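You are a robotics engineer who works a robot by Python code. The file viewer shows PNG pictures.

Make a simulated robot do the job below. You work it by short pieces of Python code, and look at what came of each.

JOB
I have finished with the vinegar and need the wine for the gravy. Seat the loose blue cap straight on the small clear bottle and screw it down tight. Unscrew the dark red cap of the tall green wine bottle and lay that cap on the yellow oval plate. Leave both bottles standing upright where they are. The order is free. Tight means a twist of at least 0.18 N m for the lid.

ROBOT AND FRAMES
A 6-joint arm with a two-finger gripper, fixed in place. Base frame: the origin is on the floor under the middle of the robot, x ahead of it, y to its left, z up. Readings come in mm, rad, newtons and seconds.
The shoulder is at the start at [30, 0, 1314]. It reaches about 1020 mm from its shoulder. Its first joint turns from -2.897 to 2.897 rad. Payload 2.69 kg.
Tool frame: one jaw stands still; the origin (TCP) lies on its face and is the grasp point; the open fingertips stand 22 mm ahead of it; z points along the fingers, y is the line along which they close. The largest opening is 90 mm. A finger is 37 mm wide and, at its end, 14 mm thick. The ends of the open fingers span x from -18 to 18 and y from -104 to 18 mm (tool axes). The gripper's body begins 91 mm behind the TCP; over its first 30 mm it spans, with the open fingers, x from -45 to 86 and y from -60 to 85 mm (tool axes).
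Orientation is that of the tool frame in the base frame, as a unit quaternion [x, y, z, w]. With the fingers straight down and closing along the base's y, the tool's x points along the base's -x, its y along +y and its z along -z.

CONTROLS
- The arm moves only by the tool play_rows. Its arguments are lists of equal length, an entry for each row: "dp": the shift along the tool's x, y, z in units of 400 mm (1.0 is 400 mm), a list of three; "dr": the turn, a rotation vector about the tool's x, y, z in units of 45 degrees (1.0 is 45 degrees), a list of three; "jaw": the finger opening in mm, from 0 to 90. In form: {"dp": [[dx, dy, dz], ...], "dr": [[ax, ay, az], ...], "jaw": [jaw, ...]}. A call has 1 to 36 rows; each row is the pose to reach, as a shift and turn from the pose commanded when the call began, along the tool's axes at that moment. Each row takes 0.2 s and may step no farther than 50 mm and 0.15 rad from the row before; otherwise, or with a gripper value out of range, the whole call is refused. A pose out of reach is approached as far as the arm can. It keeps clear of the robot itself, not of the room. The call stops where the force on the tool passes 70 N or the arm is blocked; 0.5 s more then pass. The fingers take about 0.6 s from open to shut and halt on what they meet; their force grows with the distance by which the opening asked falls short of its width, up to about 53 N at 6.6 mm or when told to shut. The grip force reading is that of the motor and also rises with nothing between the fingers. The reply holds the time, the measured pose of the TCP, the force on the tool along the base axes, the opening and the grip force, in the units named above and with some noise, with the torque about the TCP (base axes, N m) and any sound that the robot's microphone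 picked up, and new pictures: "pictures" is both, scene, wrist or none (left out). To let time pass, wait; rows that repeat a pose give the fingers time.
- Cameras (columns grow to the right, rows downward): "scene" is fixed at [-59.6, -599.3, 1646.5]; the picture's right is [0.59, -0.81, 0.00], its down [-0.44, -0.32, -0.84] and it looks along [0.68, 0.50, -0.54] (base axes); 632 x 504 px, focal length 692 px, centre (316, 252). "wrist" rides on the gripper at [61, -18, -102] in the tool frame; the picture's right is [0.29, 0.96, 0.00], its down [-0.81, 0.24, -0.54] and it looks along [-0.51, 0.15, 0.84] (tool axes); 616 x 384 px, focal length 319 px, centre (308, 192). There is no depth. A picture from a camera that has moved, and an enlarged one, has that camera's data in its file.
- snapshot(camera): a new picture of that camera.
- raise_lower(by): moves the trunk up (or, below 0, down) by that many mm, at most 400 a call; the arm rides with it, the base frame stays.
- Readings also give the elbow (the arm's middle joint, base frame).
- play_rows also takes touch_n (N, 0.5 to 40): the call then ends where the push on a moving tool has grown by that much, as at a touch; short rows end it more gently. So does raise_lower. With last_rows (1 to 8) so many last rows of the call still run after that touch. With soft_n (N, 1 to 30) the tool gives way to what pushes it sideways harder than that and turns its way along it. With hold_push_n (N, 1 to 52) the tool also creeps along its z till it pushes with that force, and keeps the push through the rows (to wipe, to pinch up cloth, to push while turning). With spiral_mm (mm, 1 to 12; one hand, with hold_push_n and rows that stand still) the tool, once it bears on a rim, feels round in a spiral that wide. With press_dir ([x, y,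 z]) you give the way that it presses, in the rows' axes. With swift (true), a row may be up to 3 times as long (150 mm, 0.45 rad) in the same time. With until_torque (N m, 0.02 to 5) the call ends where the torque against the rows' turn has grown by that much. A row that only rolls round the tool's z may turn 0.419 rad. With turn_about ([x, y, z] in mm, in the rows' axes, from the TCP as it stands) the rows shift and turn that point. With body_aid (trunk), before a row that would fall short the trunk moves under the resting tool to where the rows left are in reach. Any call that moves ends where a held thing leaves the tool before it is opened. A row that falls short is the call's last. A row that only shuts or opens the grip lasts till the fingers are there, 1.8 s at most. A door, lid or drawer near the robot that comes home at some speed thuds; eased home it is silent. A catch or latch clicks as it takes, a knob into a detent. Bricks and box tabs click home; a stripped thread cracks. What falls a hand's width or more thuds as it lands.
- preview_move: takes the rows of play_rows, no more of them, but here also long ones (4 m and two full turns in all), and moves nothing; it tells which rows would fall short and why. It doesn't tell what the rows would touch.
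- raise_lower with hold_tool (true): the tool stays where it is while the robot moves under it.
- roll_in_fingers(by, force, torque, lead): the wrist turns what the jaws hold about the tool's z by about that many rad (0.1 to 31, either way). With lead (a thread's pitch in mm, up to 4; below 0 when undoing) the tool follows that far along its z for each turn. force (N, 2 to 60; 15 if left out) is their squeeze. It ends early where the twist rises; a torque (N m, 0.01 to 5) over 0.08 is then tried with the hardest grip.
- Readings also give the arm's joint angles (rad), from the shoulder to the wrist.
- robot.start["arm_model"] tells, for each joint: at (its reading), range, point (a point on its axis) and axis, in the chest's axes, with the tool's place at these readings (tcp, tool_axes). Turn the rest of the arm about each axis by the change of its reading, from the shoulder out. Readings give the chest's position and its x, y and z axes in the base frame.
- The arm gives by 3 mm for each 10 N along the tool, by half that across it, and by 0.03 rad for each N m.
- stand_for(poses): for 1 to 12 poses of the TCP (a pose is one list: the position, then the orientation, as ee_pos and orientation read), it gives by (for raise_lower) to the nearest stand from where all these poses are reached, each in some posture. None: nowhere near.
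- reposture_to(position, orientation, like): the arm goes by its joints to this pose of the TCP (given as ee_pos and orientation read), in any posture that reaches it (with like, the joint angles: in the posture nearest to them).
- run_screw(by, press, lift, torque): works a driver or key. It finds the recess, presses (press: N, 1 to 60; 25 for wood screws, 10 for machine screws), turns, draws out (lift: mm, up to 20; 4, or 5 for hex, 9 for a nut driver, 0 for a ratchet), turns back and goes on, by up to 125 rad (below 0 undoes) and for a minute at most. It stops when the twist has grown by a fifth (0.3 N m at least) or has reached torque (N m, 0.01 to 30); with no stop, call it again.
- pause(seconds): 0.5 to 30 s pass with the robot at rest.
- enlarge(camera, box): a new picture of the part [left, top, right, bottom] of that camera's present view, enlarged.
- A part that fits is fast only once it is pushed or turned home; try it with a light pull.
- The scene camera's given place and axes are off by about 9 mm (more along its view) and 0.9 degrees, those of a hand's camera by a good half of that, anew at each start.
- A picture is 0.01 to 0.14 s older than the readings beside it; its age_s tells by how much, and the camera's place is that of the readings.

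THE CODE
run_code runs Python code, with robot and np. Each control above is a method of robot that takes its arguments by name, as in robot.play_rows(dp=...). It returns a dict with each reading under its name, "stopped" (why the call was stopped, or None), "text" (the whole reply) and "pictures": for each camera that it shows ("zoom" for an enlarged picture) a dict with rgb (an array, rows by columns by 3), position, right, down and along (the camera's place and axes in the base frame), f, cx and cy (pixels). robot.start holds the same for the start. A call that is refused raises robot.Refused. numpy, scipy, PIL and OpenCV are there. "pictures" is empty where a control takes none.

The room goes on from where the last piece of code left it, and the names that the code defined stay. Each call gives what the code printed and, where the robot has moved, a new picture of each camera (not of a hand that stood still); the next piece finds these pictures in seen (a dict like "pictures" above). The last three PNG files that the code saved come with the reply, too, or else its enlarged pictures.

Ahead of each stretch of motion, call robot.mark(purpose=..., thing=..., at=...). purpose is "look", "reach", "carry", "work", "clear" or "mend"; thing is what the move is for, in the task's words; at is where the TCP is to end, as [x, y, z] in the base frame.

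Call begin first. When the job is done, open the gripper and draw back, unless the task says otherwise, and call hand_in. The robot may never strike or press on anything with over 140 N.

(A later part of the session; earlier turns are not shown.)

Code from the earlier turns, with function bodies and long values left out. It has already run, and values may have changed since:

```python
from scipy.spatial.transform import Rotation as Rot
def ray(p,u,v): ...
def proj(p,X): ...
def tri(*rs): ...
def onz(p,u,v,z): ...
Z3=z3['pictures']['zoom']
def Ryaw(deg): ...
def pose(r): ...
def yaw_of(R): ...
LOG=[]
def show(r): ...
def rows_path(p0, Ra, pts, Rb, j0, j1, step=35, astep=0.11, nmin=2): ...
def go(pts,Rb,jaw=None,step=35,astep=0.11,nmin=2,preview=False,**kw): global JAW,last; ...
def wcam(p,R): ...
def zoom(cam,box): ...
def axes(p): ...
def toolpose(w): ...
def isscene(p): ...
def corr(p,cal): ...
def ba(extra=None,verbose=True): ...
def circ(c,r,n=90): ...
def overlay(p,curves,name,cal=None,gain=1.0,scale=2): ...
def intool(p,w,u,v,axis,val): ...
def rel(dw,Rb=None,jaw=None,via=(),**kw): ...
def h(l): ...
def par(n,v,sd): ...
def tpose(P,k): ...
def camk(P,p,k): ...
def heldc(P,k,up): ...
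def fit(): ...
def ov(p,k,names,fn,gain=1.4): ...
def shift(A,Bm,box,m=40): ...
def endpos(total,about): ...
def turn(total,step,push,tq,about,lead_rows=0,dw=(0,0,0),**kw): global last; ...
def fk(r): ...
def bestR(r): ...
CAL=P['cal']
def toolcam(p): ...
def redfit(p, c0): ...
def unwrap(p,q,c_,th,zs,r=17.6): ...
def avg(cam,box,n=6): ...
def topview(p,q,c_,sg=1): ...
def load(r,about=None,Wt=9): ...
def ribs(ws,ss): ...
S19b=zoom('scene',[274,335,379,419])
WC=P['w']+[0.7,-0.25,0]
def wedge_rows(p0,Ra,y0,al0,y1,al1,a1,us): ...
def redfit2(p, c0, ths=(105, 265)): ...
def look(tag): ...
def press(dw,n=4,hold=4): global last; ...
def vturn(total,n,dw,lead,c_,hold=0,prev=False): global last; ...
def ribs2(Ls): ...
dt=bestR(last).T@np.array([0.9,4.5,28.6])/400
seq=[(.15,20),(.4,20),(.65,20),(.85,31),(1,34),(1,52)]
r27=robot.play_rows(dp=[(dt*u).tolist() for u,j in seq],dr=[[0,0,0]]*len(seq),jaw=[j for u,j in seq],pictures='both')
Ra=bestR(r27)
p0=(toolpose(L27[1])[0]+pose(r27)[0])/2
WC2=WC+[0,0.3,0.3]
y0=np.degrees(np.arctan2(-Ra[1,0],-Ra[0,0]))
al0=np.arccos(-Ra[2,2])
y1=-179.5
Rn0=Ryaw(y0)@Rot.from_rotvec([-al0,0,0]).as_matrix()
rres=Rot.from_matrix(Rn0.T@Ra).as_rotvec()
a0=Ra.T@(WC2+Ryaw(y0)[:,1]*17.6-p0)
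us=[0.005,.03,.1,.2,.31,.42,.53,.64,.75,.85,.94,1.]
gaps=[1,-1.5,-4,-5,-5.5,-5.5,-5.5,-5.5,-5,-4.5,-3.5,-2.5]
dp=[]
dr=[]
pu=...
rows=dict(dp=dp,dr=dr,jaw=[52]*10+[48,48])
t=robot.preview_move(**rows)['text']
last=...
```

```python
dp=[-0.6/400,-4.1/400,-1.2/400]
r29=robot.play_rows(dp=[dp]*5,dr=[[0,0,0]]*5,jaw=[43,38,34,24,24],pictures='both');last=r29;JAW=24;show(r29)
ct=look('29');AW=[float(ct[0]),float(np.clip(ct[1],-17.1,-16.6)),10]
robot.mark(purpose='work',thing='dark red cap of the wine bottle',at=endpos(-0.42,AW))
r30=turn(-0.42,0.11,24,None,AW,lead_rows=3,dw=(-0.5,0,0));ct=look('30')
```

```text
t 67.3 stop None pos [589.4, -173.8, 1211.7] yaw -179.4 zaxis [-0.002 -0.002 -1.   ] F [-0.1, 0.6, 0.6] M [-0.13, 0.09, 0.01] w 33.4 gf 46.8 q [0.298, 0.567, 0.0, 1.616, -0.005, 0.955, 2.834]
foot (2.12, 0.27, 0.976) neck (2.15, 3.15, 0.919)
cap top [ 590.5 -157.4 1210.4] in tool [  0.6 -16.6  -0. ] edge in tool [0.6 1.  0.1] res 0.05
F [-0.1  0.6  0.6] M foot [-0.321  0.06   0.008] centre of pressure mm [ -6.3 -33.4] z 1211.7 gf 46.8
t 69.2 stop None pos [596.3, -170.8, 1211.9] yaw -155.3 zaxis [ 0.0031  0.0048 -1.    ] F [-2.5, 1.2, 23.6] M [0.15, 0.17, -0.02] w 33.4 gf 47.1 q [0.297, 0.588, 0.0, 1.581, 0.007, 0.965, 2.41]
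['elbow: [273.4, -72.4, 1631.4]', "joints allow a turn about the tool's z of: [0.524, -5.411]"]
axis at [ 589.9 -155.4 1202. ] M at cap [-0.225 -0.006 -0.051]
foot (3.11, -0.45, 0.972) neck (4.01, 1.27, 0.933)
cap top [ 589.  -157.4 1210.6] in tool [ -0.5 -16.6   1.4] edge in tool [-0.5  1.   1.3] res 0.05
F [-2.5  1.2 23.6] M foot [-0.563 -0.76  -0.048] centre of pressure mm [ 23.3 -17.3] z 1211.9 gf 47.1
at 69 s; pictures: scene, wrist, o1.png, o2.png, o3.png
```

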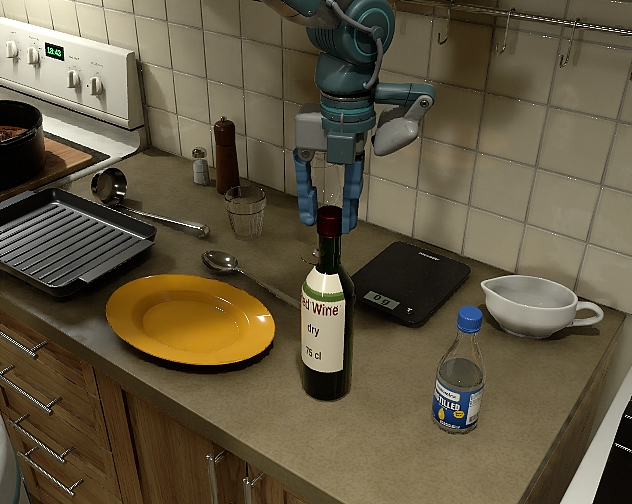

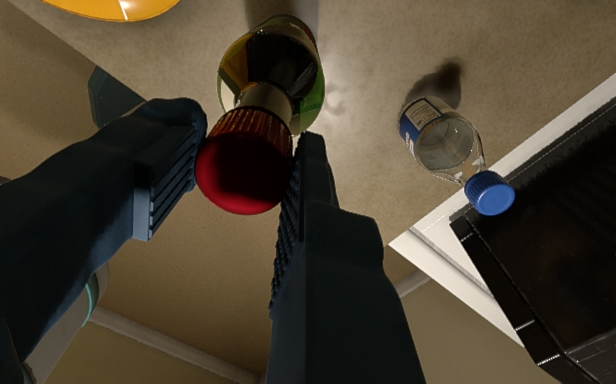

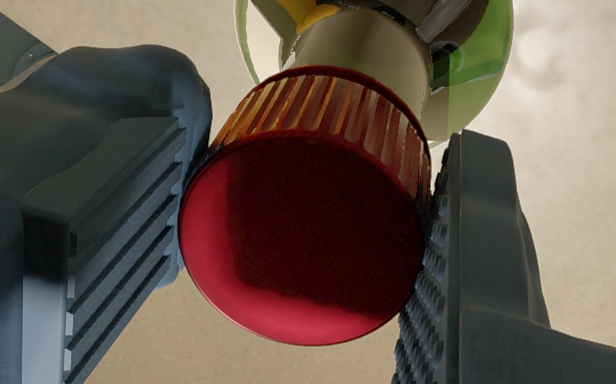

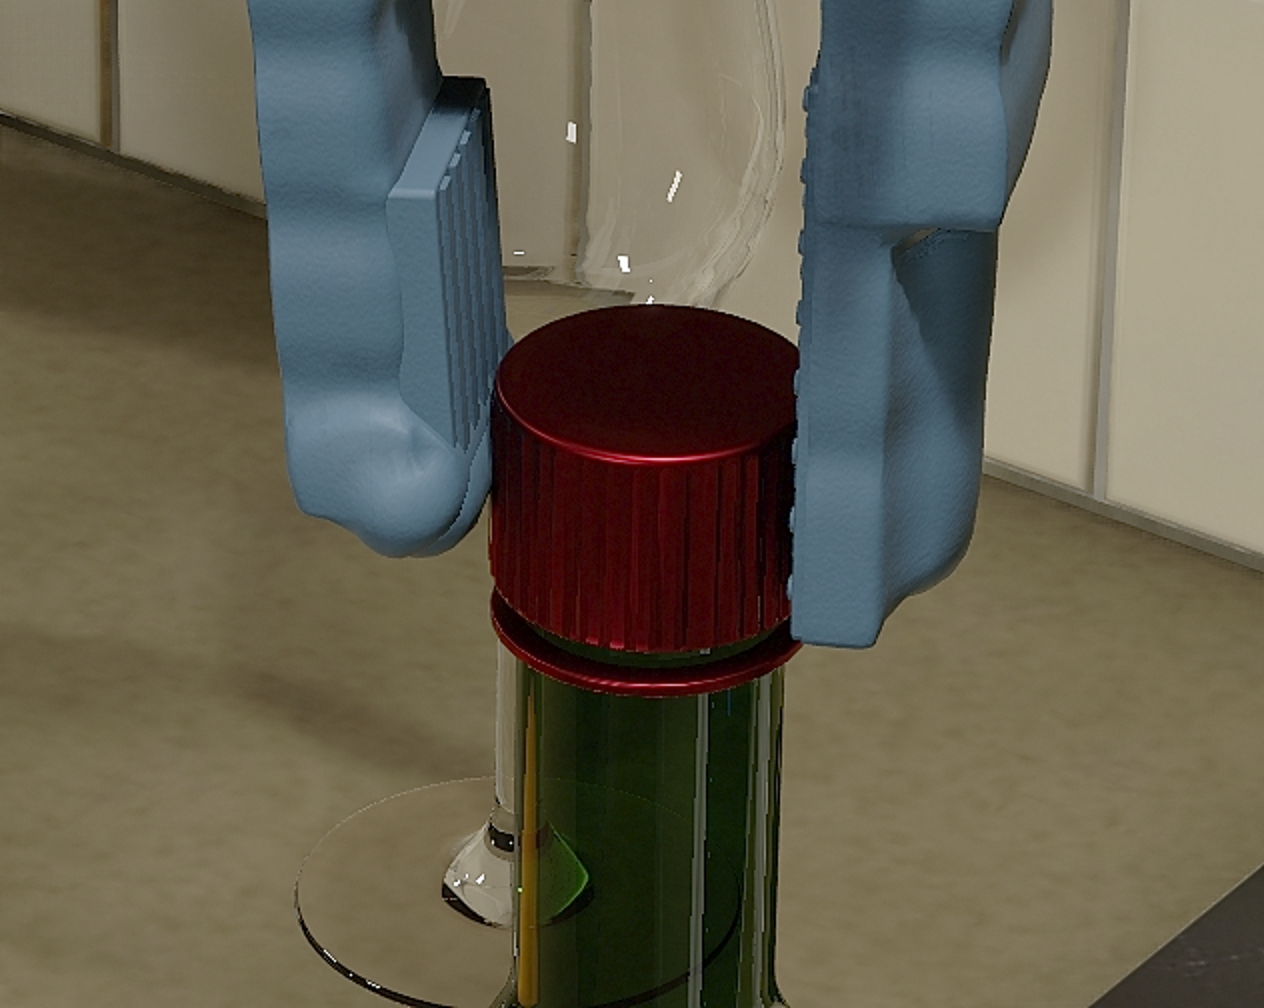

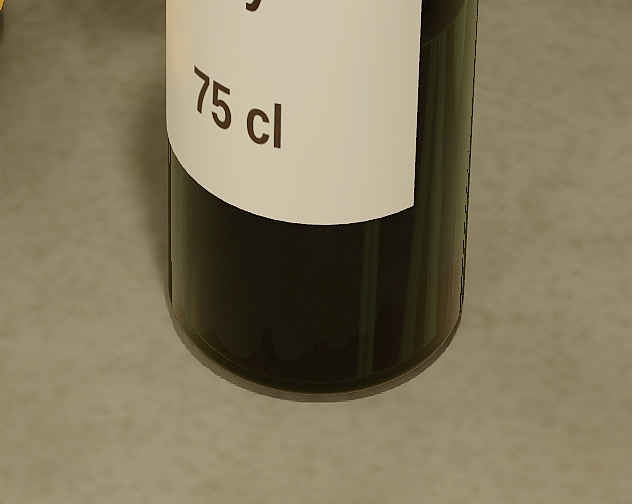

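```python
AW=[0.2,-16.7,10]
robot.mark(purpose='work',thing='dark red cap of the wine bottle',at=endpos(-5.22,AW))
r31=turn(-5.22,0.1455,10,0.25,AW,dw=(-0.2,0.7,0));ct=look('31')
```

```text
t 77.0 stop None pos [579.8, -169.9, 1215.1] yaw 143.9 zaxis [ 0.005   0.0026 -1.    ] F [-0.6, -0.7, 10.5] M [0.16, 0.03, -0.03] w 33.4 gf 47.0 q [0.298, 0.543, 0.0, 1.653, 0.002, 0.941, -2.812]
['elbow: [261.9, -75.8, 1640.8]', "joints allow a turn about the tool's z of: [5.76, -0.175]"]
axis at [ 589.9 -156.5 1205.2] M at cap [ 0.026  0.13  -0.031]
foot (3.76, 1.15, 0.949) neck (1.11, 1.32, 0.926)
cap top [ 588.9 -155.2 1212.6] in tool [ -0.3 -16.7   0.9] edge in tool [-0.3  0.9  0.9] res 0.01
F [-0.6 -0.7 10.5] M foot [ 0.23  -0.052 -0.031] centre of pressure mm [ 2.7 11.8] z 1215.1 gf 47.0
at 77 s; pictures: scene, wrist, o1.png, o2.png, o3.png
```

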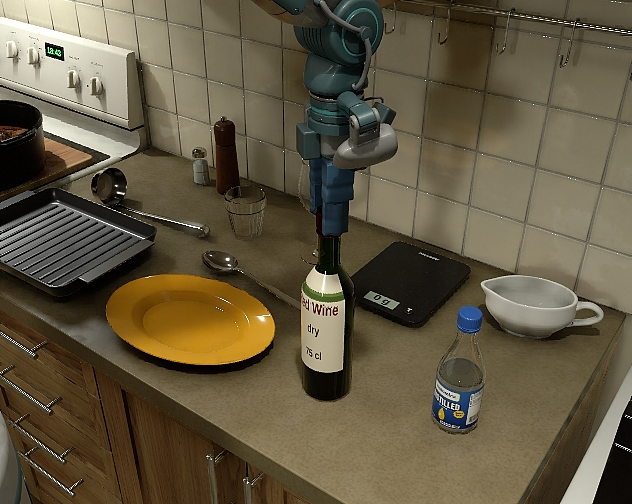

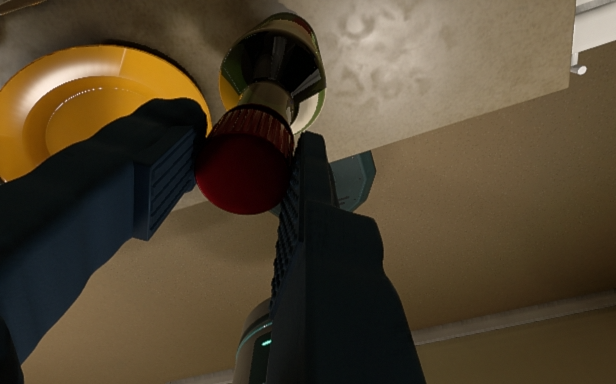

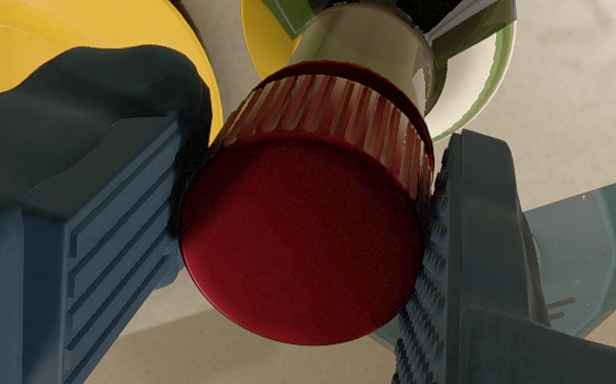

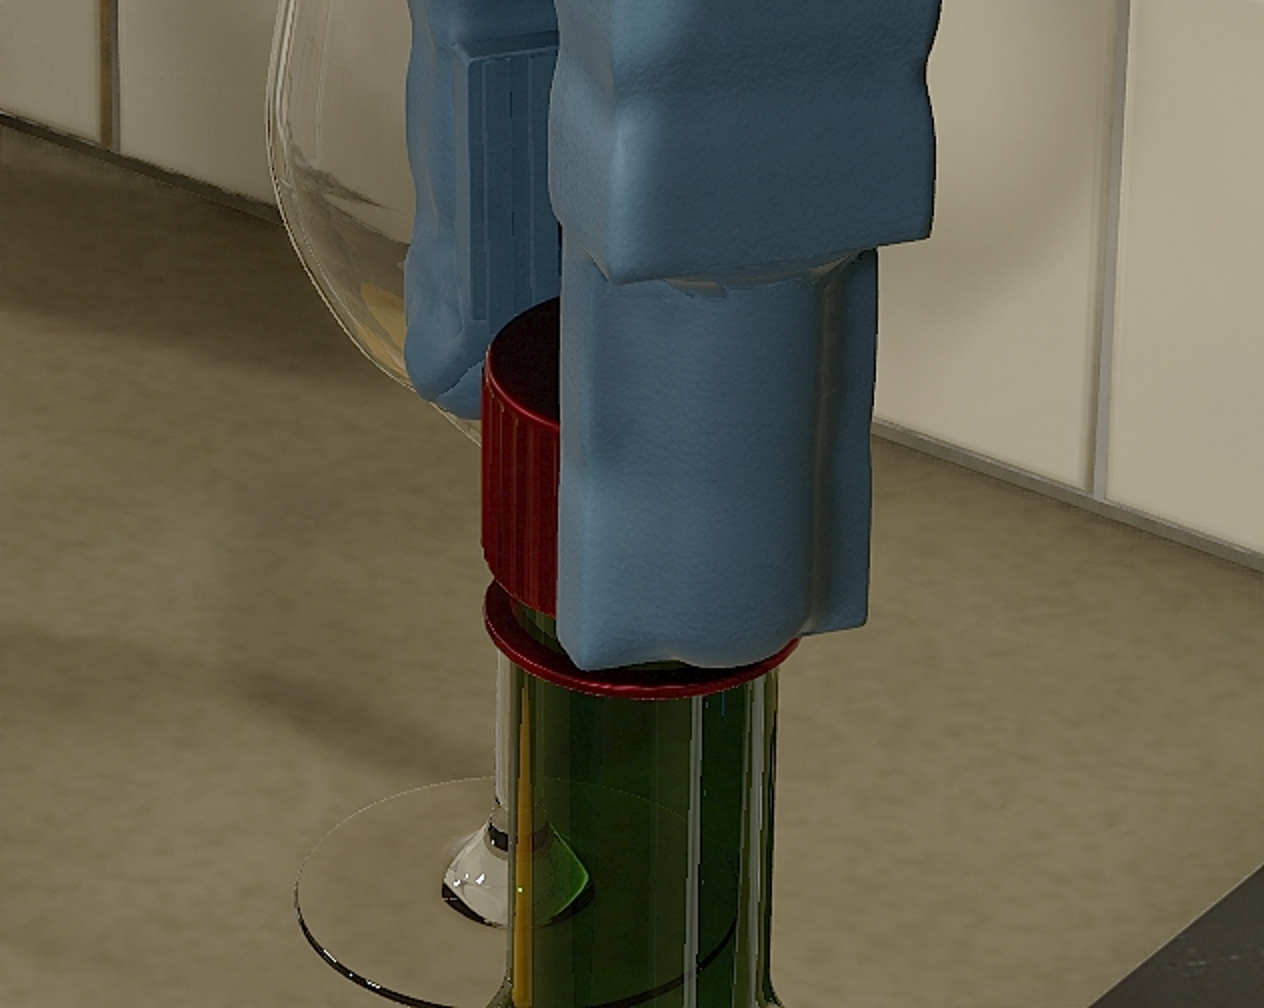

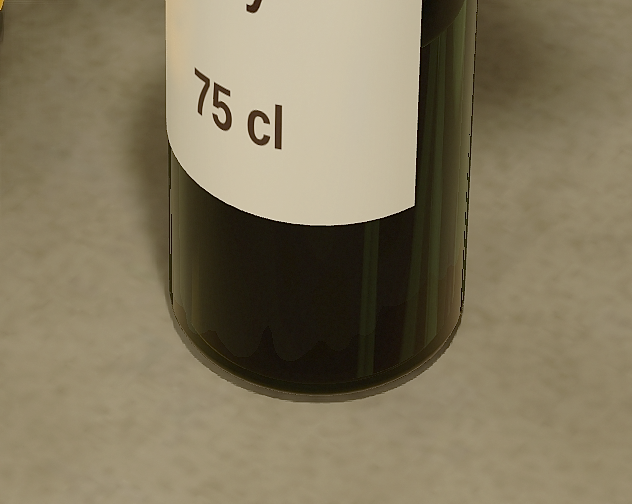

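```python
robot.mark(purpose='work',thing='dark red cap of the wine bottle',at=[579.8,-169.9,1217.5])
r32=press([0,0,6.5],n=3,hold=2);ct=look('32')
```

```text
t 78.1 stop None pos [578.0, -169.7, 1214.9] yaw 143.9 zaxis [ 0.0013 -0.0025 -1.    ] F [-0.5, -1.2, 0.1] M [-0.01, -0.01, 0.02] w 33.4 gf 46.8 q [0.298, 0.539, 0.0, 1.655, 0.0, 0.944, -2.806]
foot (3.7, 0.97, 0.941) neck (0.95, 0.53, 0.945)
cap top [ 589.4 -154.8 1213.8] in tool [ -0.5 -16.7   1.2] edge in tool [-0.5  0.9  1.1] res 0.01
F [-0.5 -1.2  0.1] M foot [ 0.354 -0.162  0.024] centre of pressure mm [17.7 39. ] z 1214.9 gf 46.8
at 78 s; pictures: scene, wrist, o1.png, o2.png, o3.png
```

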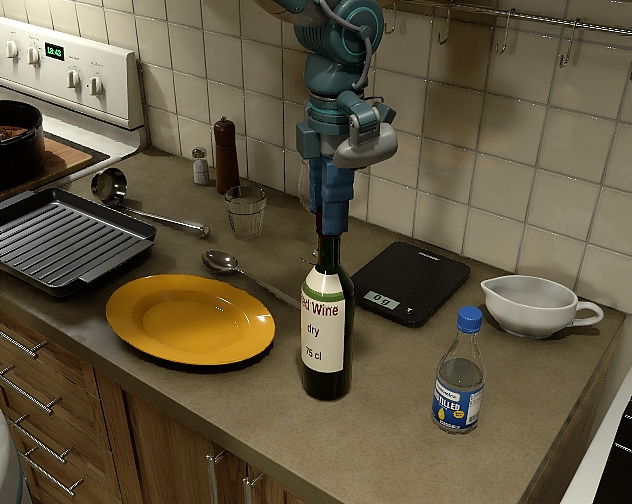

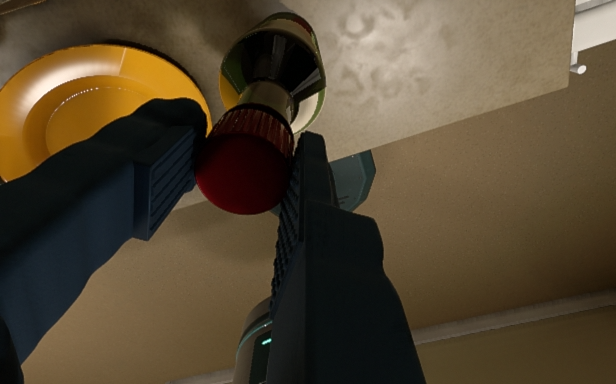

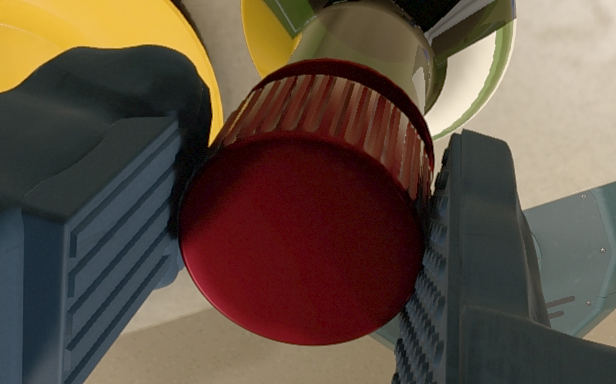

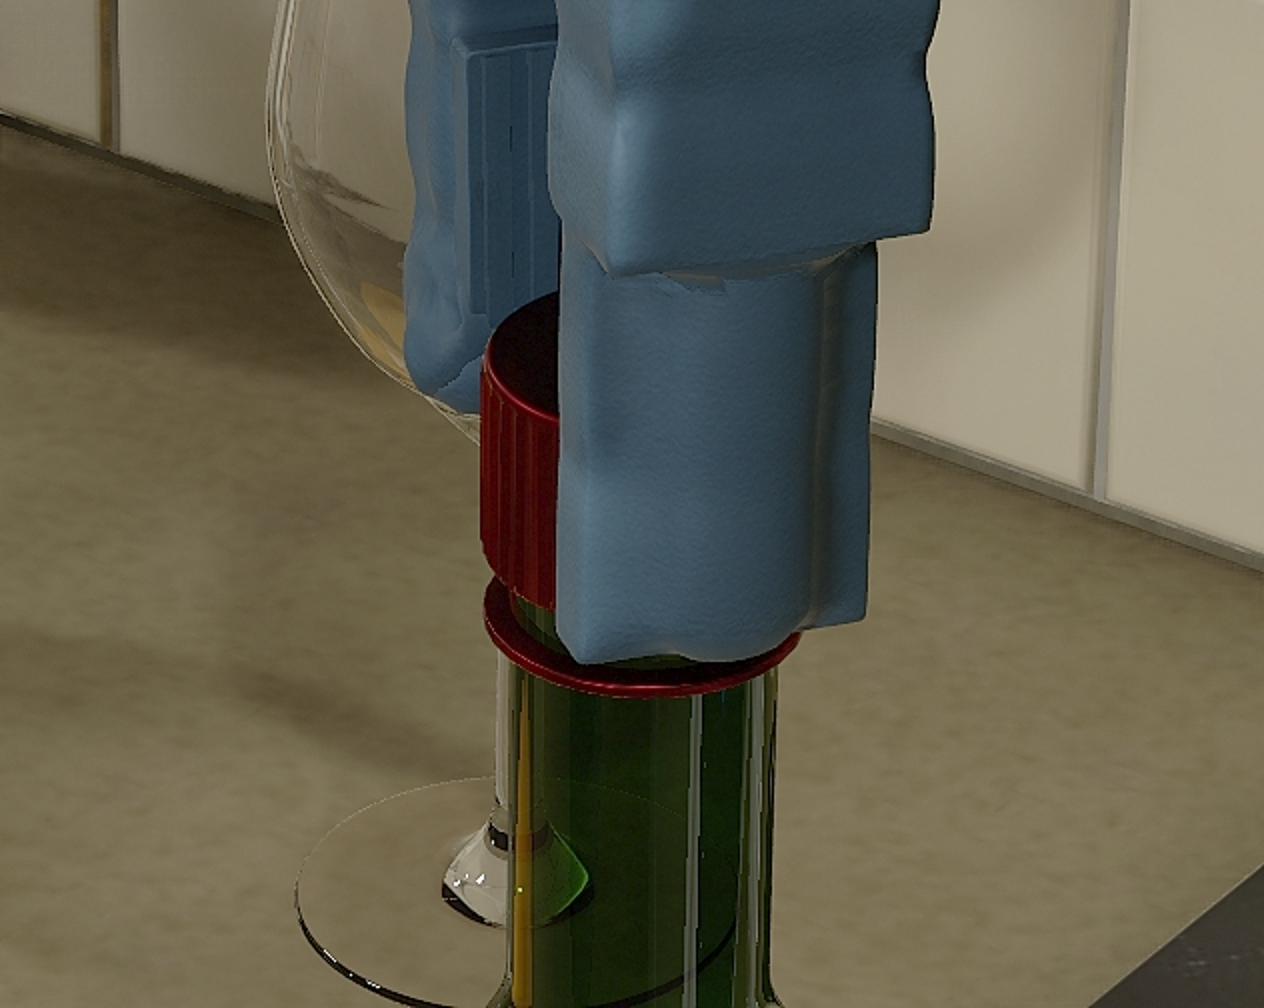

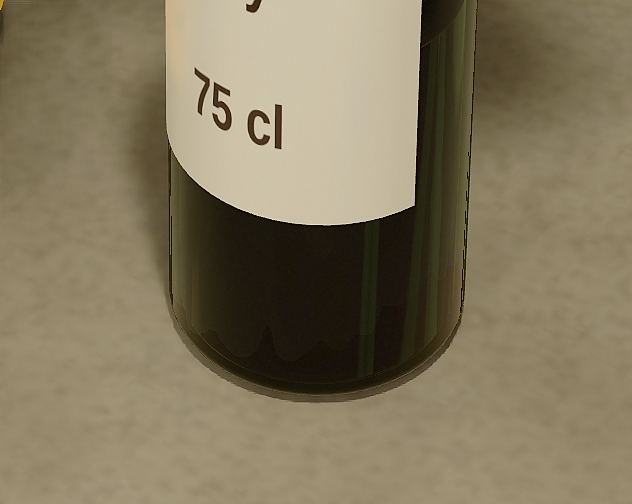

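```python
robot.mark(purpose='work',thing='dark red cap of the wine bottle',at=[579,-170,1245])
r33=rel([0,-0.3,30],step=4,touch_n=3.5,pictures='both');print(r33['text'].split('\n')[8:])
S33b=zoom('scene',[274,335,379,419]);print(shift(S19b,S33b,(180,60,280,155),60))
S33=zoom('scene',[276,180,381,264]);W33c=zoom('wrist',[125,80,365,230]);Sp=zoom('scene',[90,240,290,400])
overlay(S33,[],'o1.png',gain=1.4,scale=1);overlay(W33c,[],'o2.png',gain=1.4,scale=1);overlay(Sp,[],'o3.png')
```

```text
t 80.1 stop None pos [578.2, -169.5, 1246.9] yaw 143.9 zaxis [ 0. -0. -1.] F [0.1, -0.1, -0.8] M [-0.02, 0.02, 0.02] w 33.4 gf 47.3 q [0.298, 0.503, 0.0, 1.623, 0.0, 1.012, -2.808]
['elbow: [250.0, -66.5, 1649.8]', "joints allow a turn about the tool's z of: [5.76, -0.175]", 'trunk travel left (down, up): [-383.0, 157.0]', 'chest position: [3.9, -1.7, 1314.7]', 'chest axes: [[1.0, 0.0, -0.0031], [0.0, 1.0, 0.0008], [0.0031, -0.0008, 1.0]]']
(3.79, 1.2, 0.952)
at 80 s; pictures: scene, wrist, o1.png, o2.png, o3.png
```

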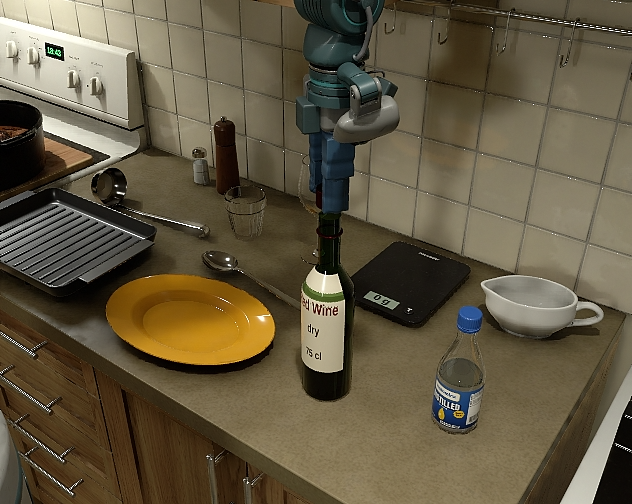

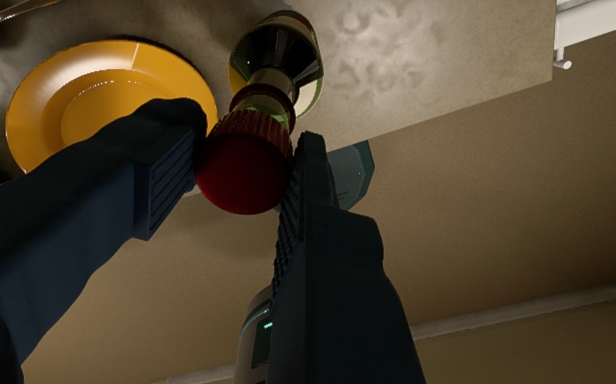

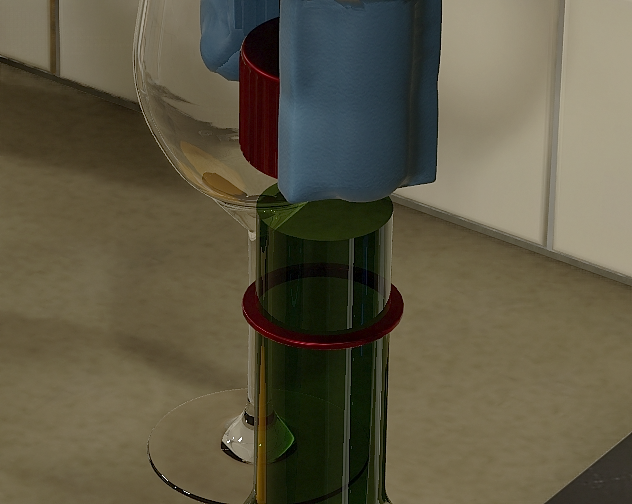

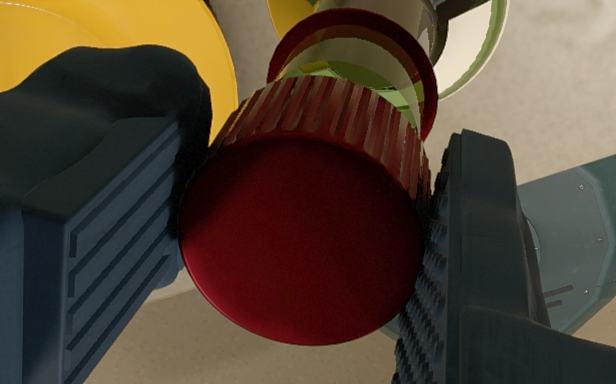

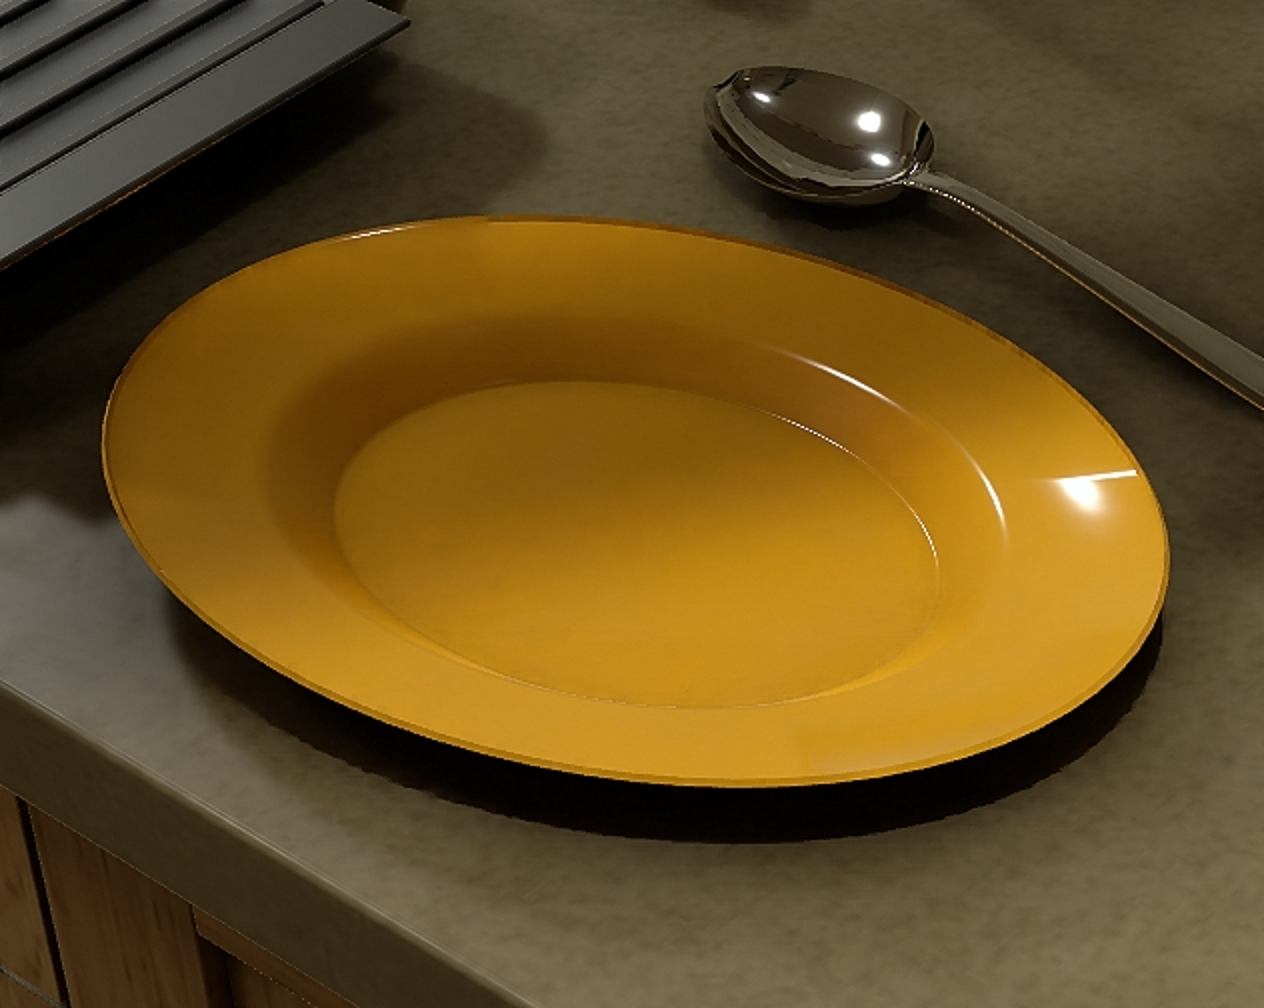

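```python
PL=onz(corr(Sp,CAL),318,268,916);print(PL,onz(corr(Sp,CAL),317,244,932),onz(corr(Z3,CAL),495,170,916))
Rp=Ryaw(143.9)
tg=PL-Rp@np.array([0,-16.7,25.]);print(tg)
robot.mark(purpose='carry',thing='dark red cap of the wine bottle',at=[float(x) for x in tg])
r34=go([[570,-95,1245],[tg[0]+6,tg[1]-55,1145],tg+[0,-3,75],tg+[0,0,20]],Rp,step=32,pictures='both')
Sp2=zoom('scene',[130,270,250,366])
```

```text
[566.7164074  106.64763256 916.        ] [567.38196663 106.03055962 932.        ] [564.65798688 111.86093766 916.        ]
[556.87682823  93.1542015  941.        ]
t 84.0 stop None pos [558.9, 91.7, 958.8] yaw 143.9 zaxis [ 0.0013 -0.0025 -1.    ] F [-0.7, 0.2, 0.4] M [0.0, -0.02, 0.0] w 33.4 gf 47.3 q [-0.173, 0.922, 0.0, 1.81, -0.003, 0.407, -2.334]
at 84 s; pictures: scene, wrist, 210_zoom.png
```

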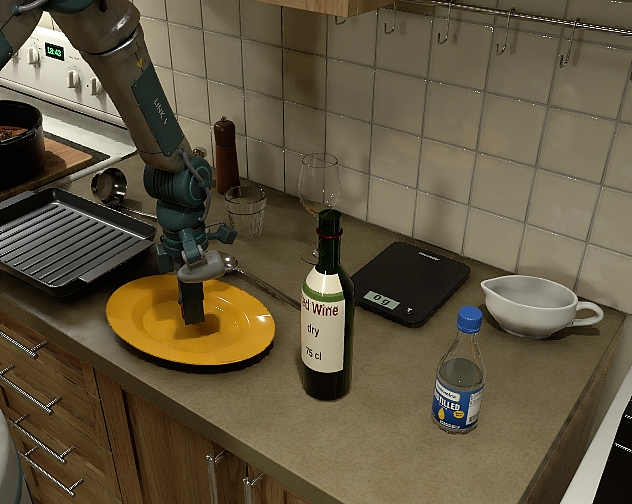

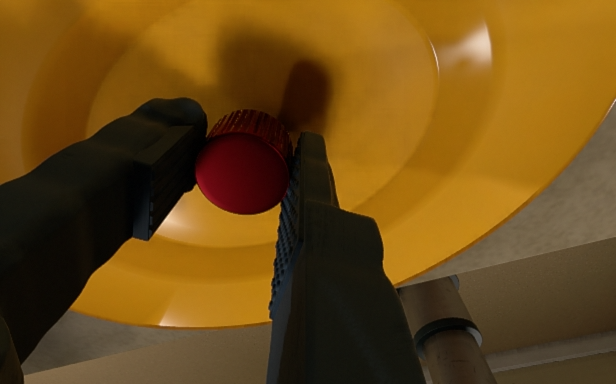

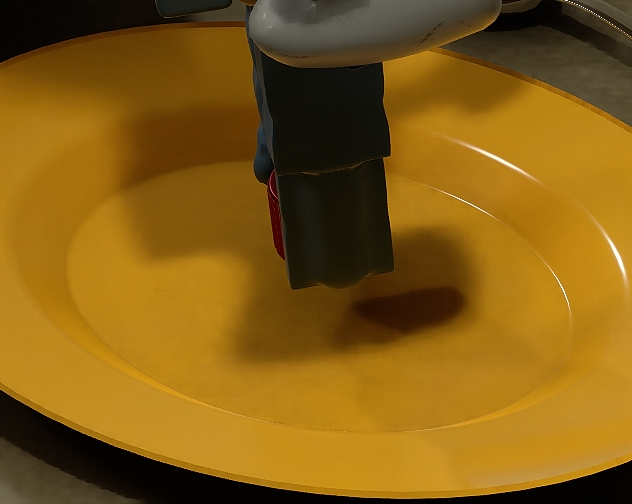

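```python
zs=[4,8,11,14,16,18,20,22,24,26]
r35=robot.play_rows(dp=[[0,0,z/400] for z in zs],dr=[[0,0,0]]*len(zs),jaw=[JAW]*len(zs),touch_n=3,pictures='both');last=r35;show(r35)
Sp3=zoom('scene',[130,270,250,366])
```

```text
t 86.3 stop stopped in row 9: the force on the tool changed by as much as was asked; the commanded pose now lies on the row's line, as far along as the tool got pos [560.0, 91.9, 939.1] yaw 143.9 zaxis [ 0.0013 -0.0025 -1.    ] F [-0.7, 1.1, 1.2] M [-0.02, 0.02, 0.04] w 33.4 gf 47.7 q [-0.173, 0.967, 0.0, 1.791, -0.003, 0.38, -2.334]
at 86 s; pictures: scene, wrist, 213_zoom.png
```

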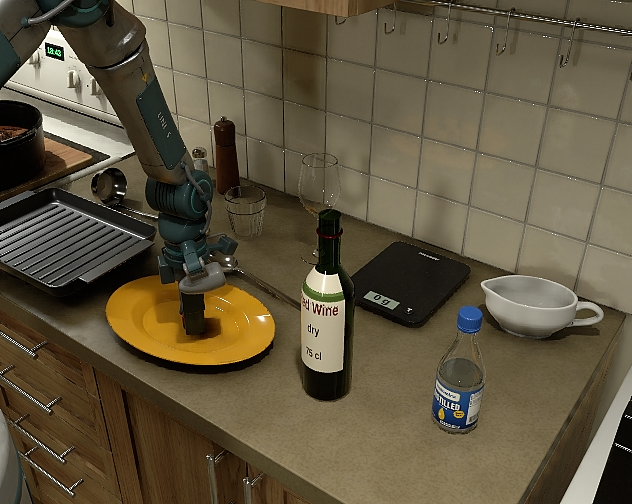

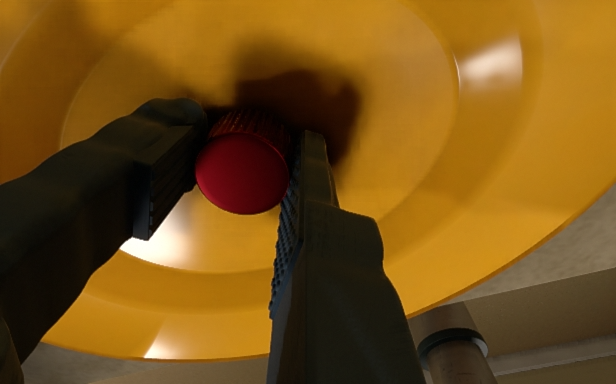

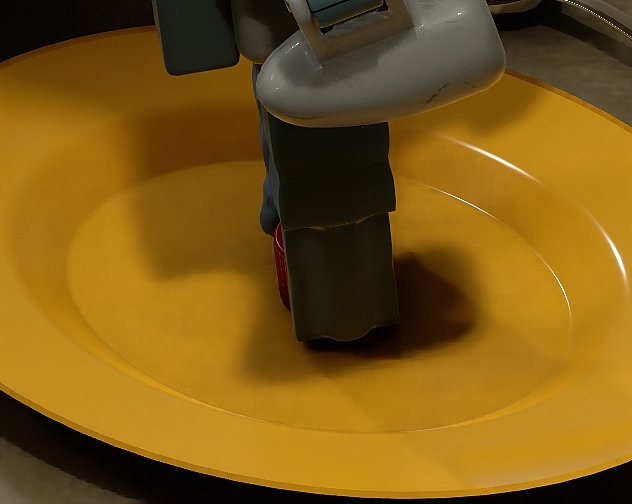

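```python
p0,Ra=pose(last);endp=np.array([520,95,1120.])
robot.mark(purpose='clear',thing='dark red cap of the wine bottle',at=endp.tolist())
rows=rows_path(p0,Ra,[p0+Ra[:,1]*3+[0,0,3],p0+Ra[:,1]*6+[0,0,40],endp],Ra,54,90,step=20)
rows={'dp':[[0,0,0]]+rows['dp'],'dr':[[0,0,0]]+rows['dr'],'jaw':[54]+[min(90,j) for j in rows['jaw']]}
r36=robot.play_rows(**rows,pictures='both');last=r36;JAW=90;show(r36);print(r36['text'].split('\n')[8:])
E1=zoom('scene',[90,240,290,400]);E2=zoom('scene',[250,190,420,420]);E3=zoom('scene',[380,290,560,440])
print([l for r in LOG for l in r['text'].split('\n') if 'sound' in l or 'heard' in l])
```

```text
t 89.8 stop None pos [517.5, 96.9, 1120.3] yaw 143.9 zaxis [ 0.0013 -0.0025 -1.    ] F [0.5, 1.3, -0.1] M [-0.01, 0.03, -0.01] w 89.8 gf 0.0 q [-0.194, 0.541, 0.0, 1.977, -0.003, 0.62, -2.313]
['elbow: [268.8, 49.1, 1641.2]', "joints allow a turn about the tool's z of: [5.236, -0.698]", 'trunk travel left (down, up): [-383.0, 157.0]', 'chest position: [3.9, 0.9, 1312.4]', 'chest axes: [[1.0, 0.0, -0.003], [0.0, 1.0, -0.0005], [0.003, 0.0005, 1.0]]']
[]
at 90 s; pictures: scene, wrist, 216_zoom.png, 217_zoom.png, 218_zoom.png
```

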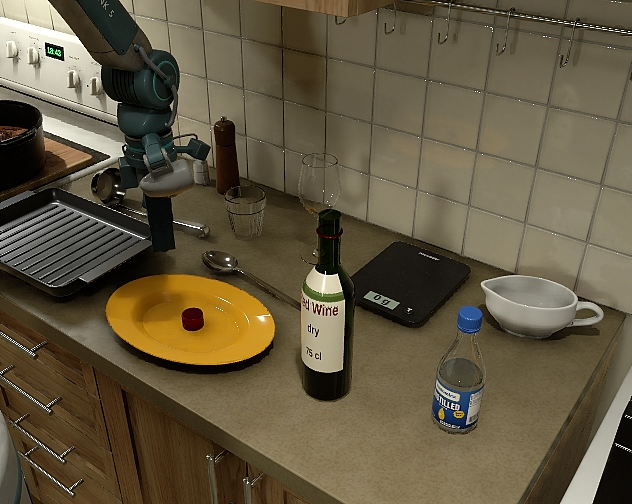

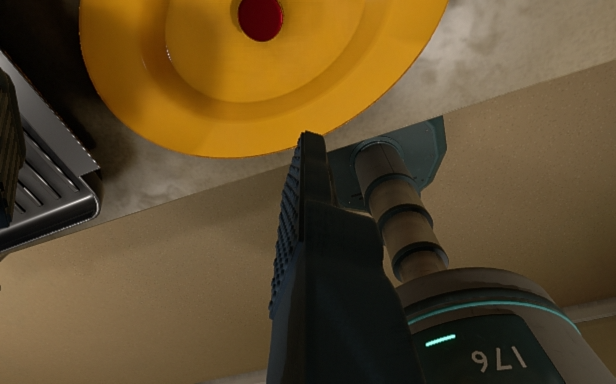

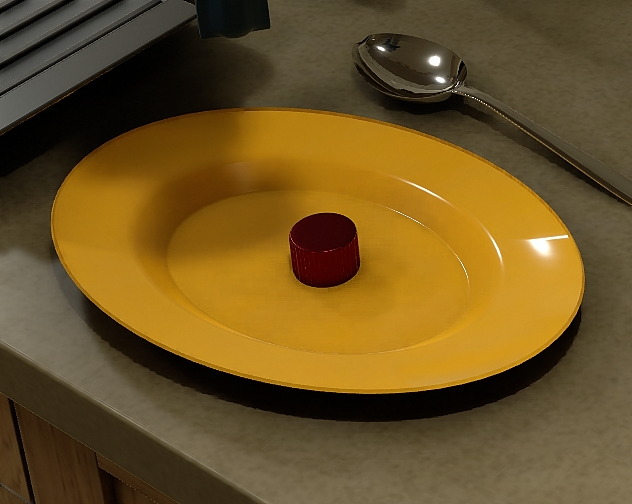

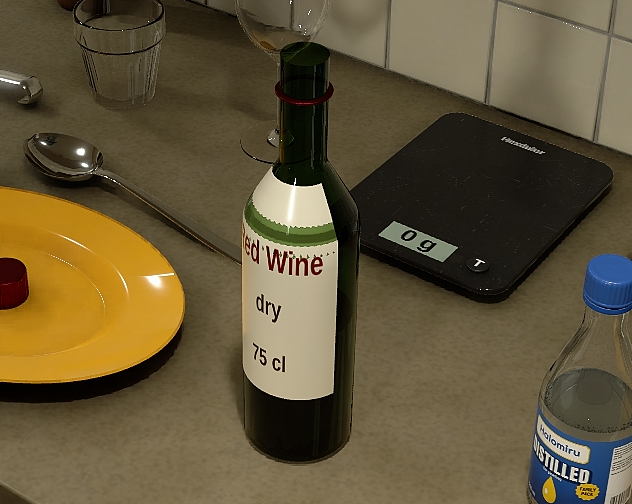

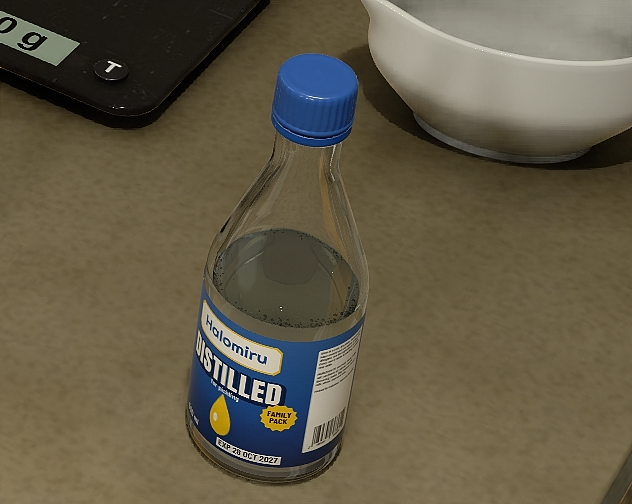

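Request:
hand_in()

```text
Handed in.
```

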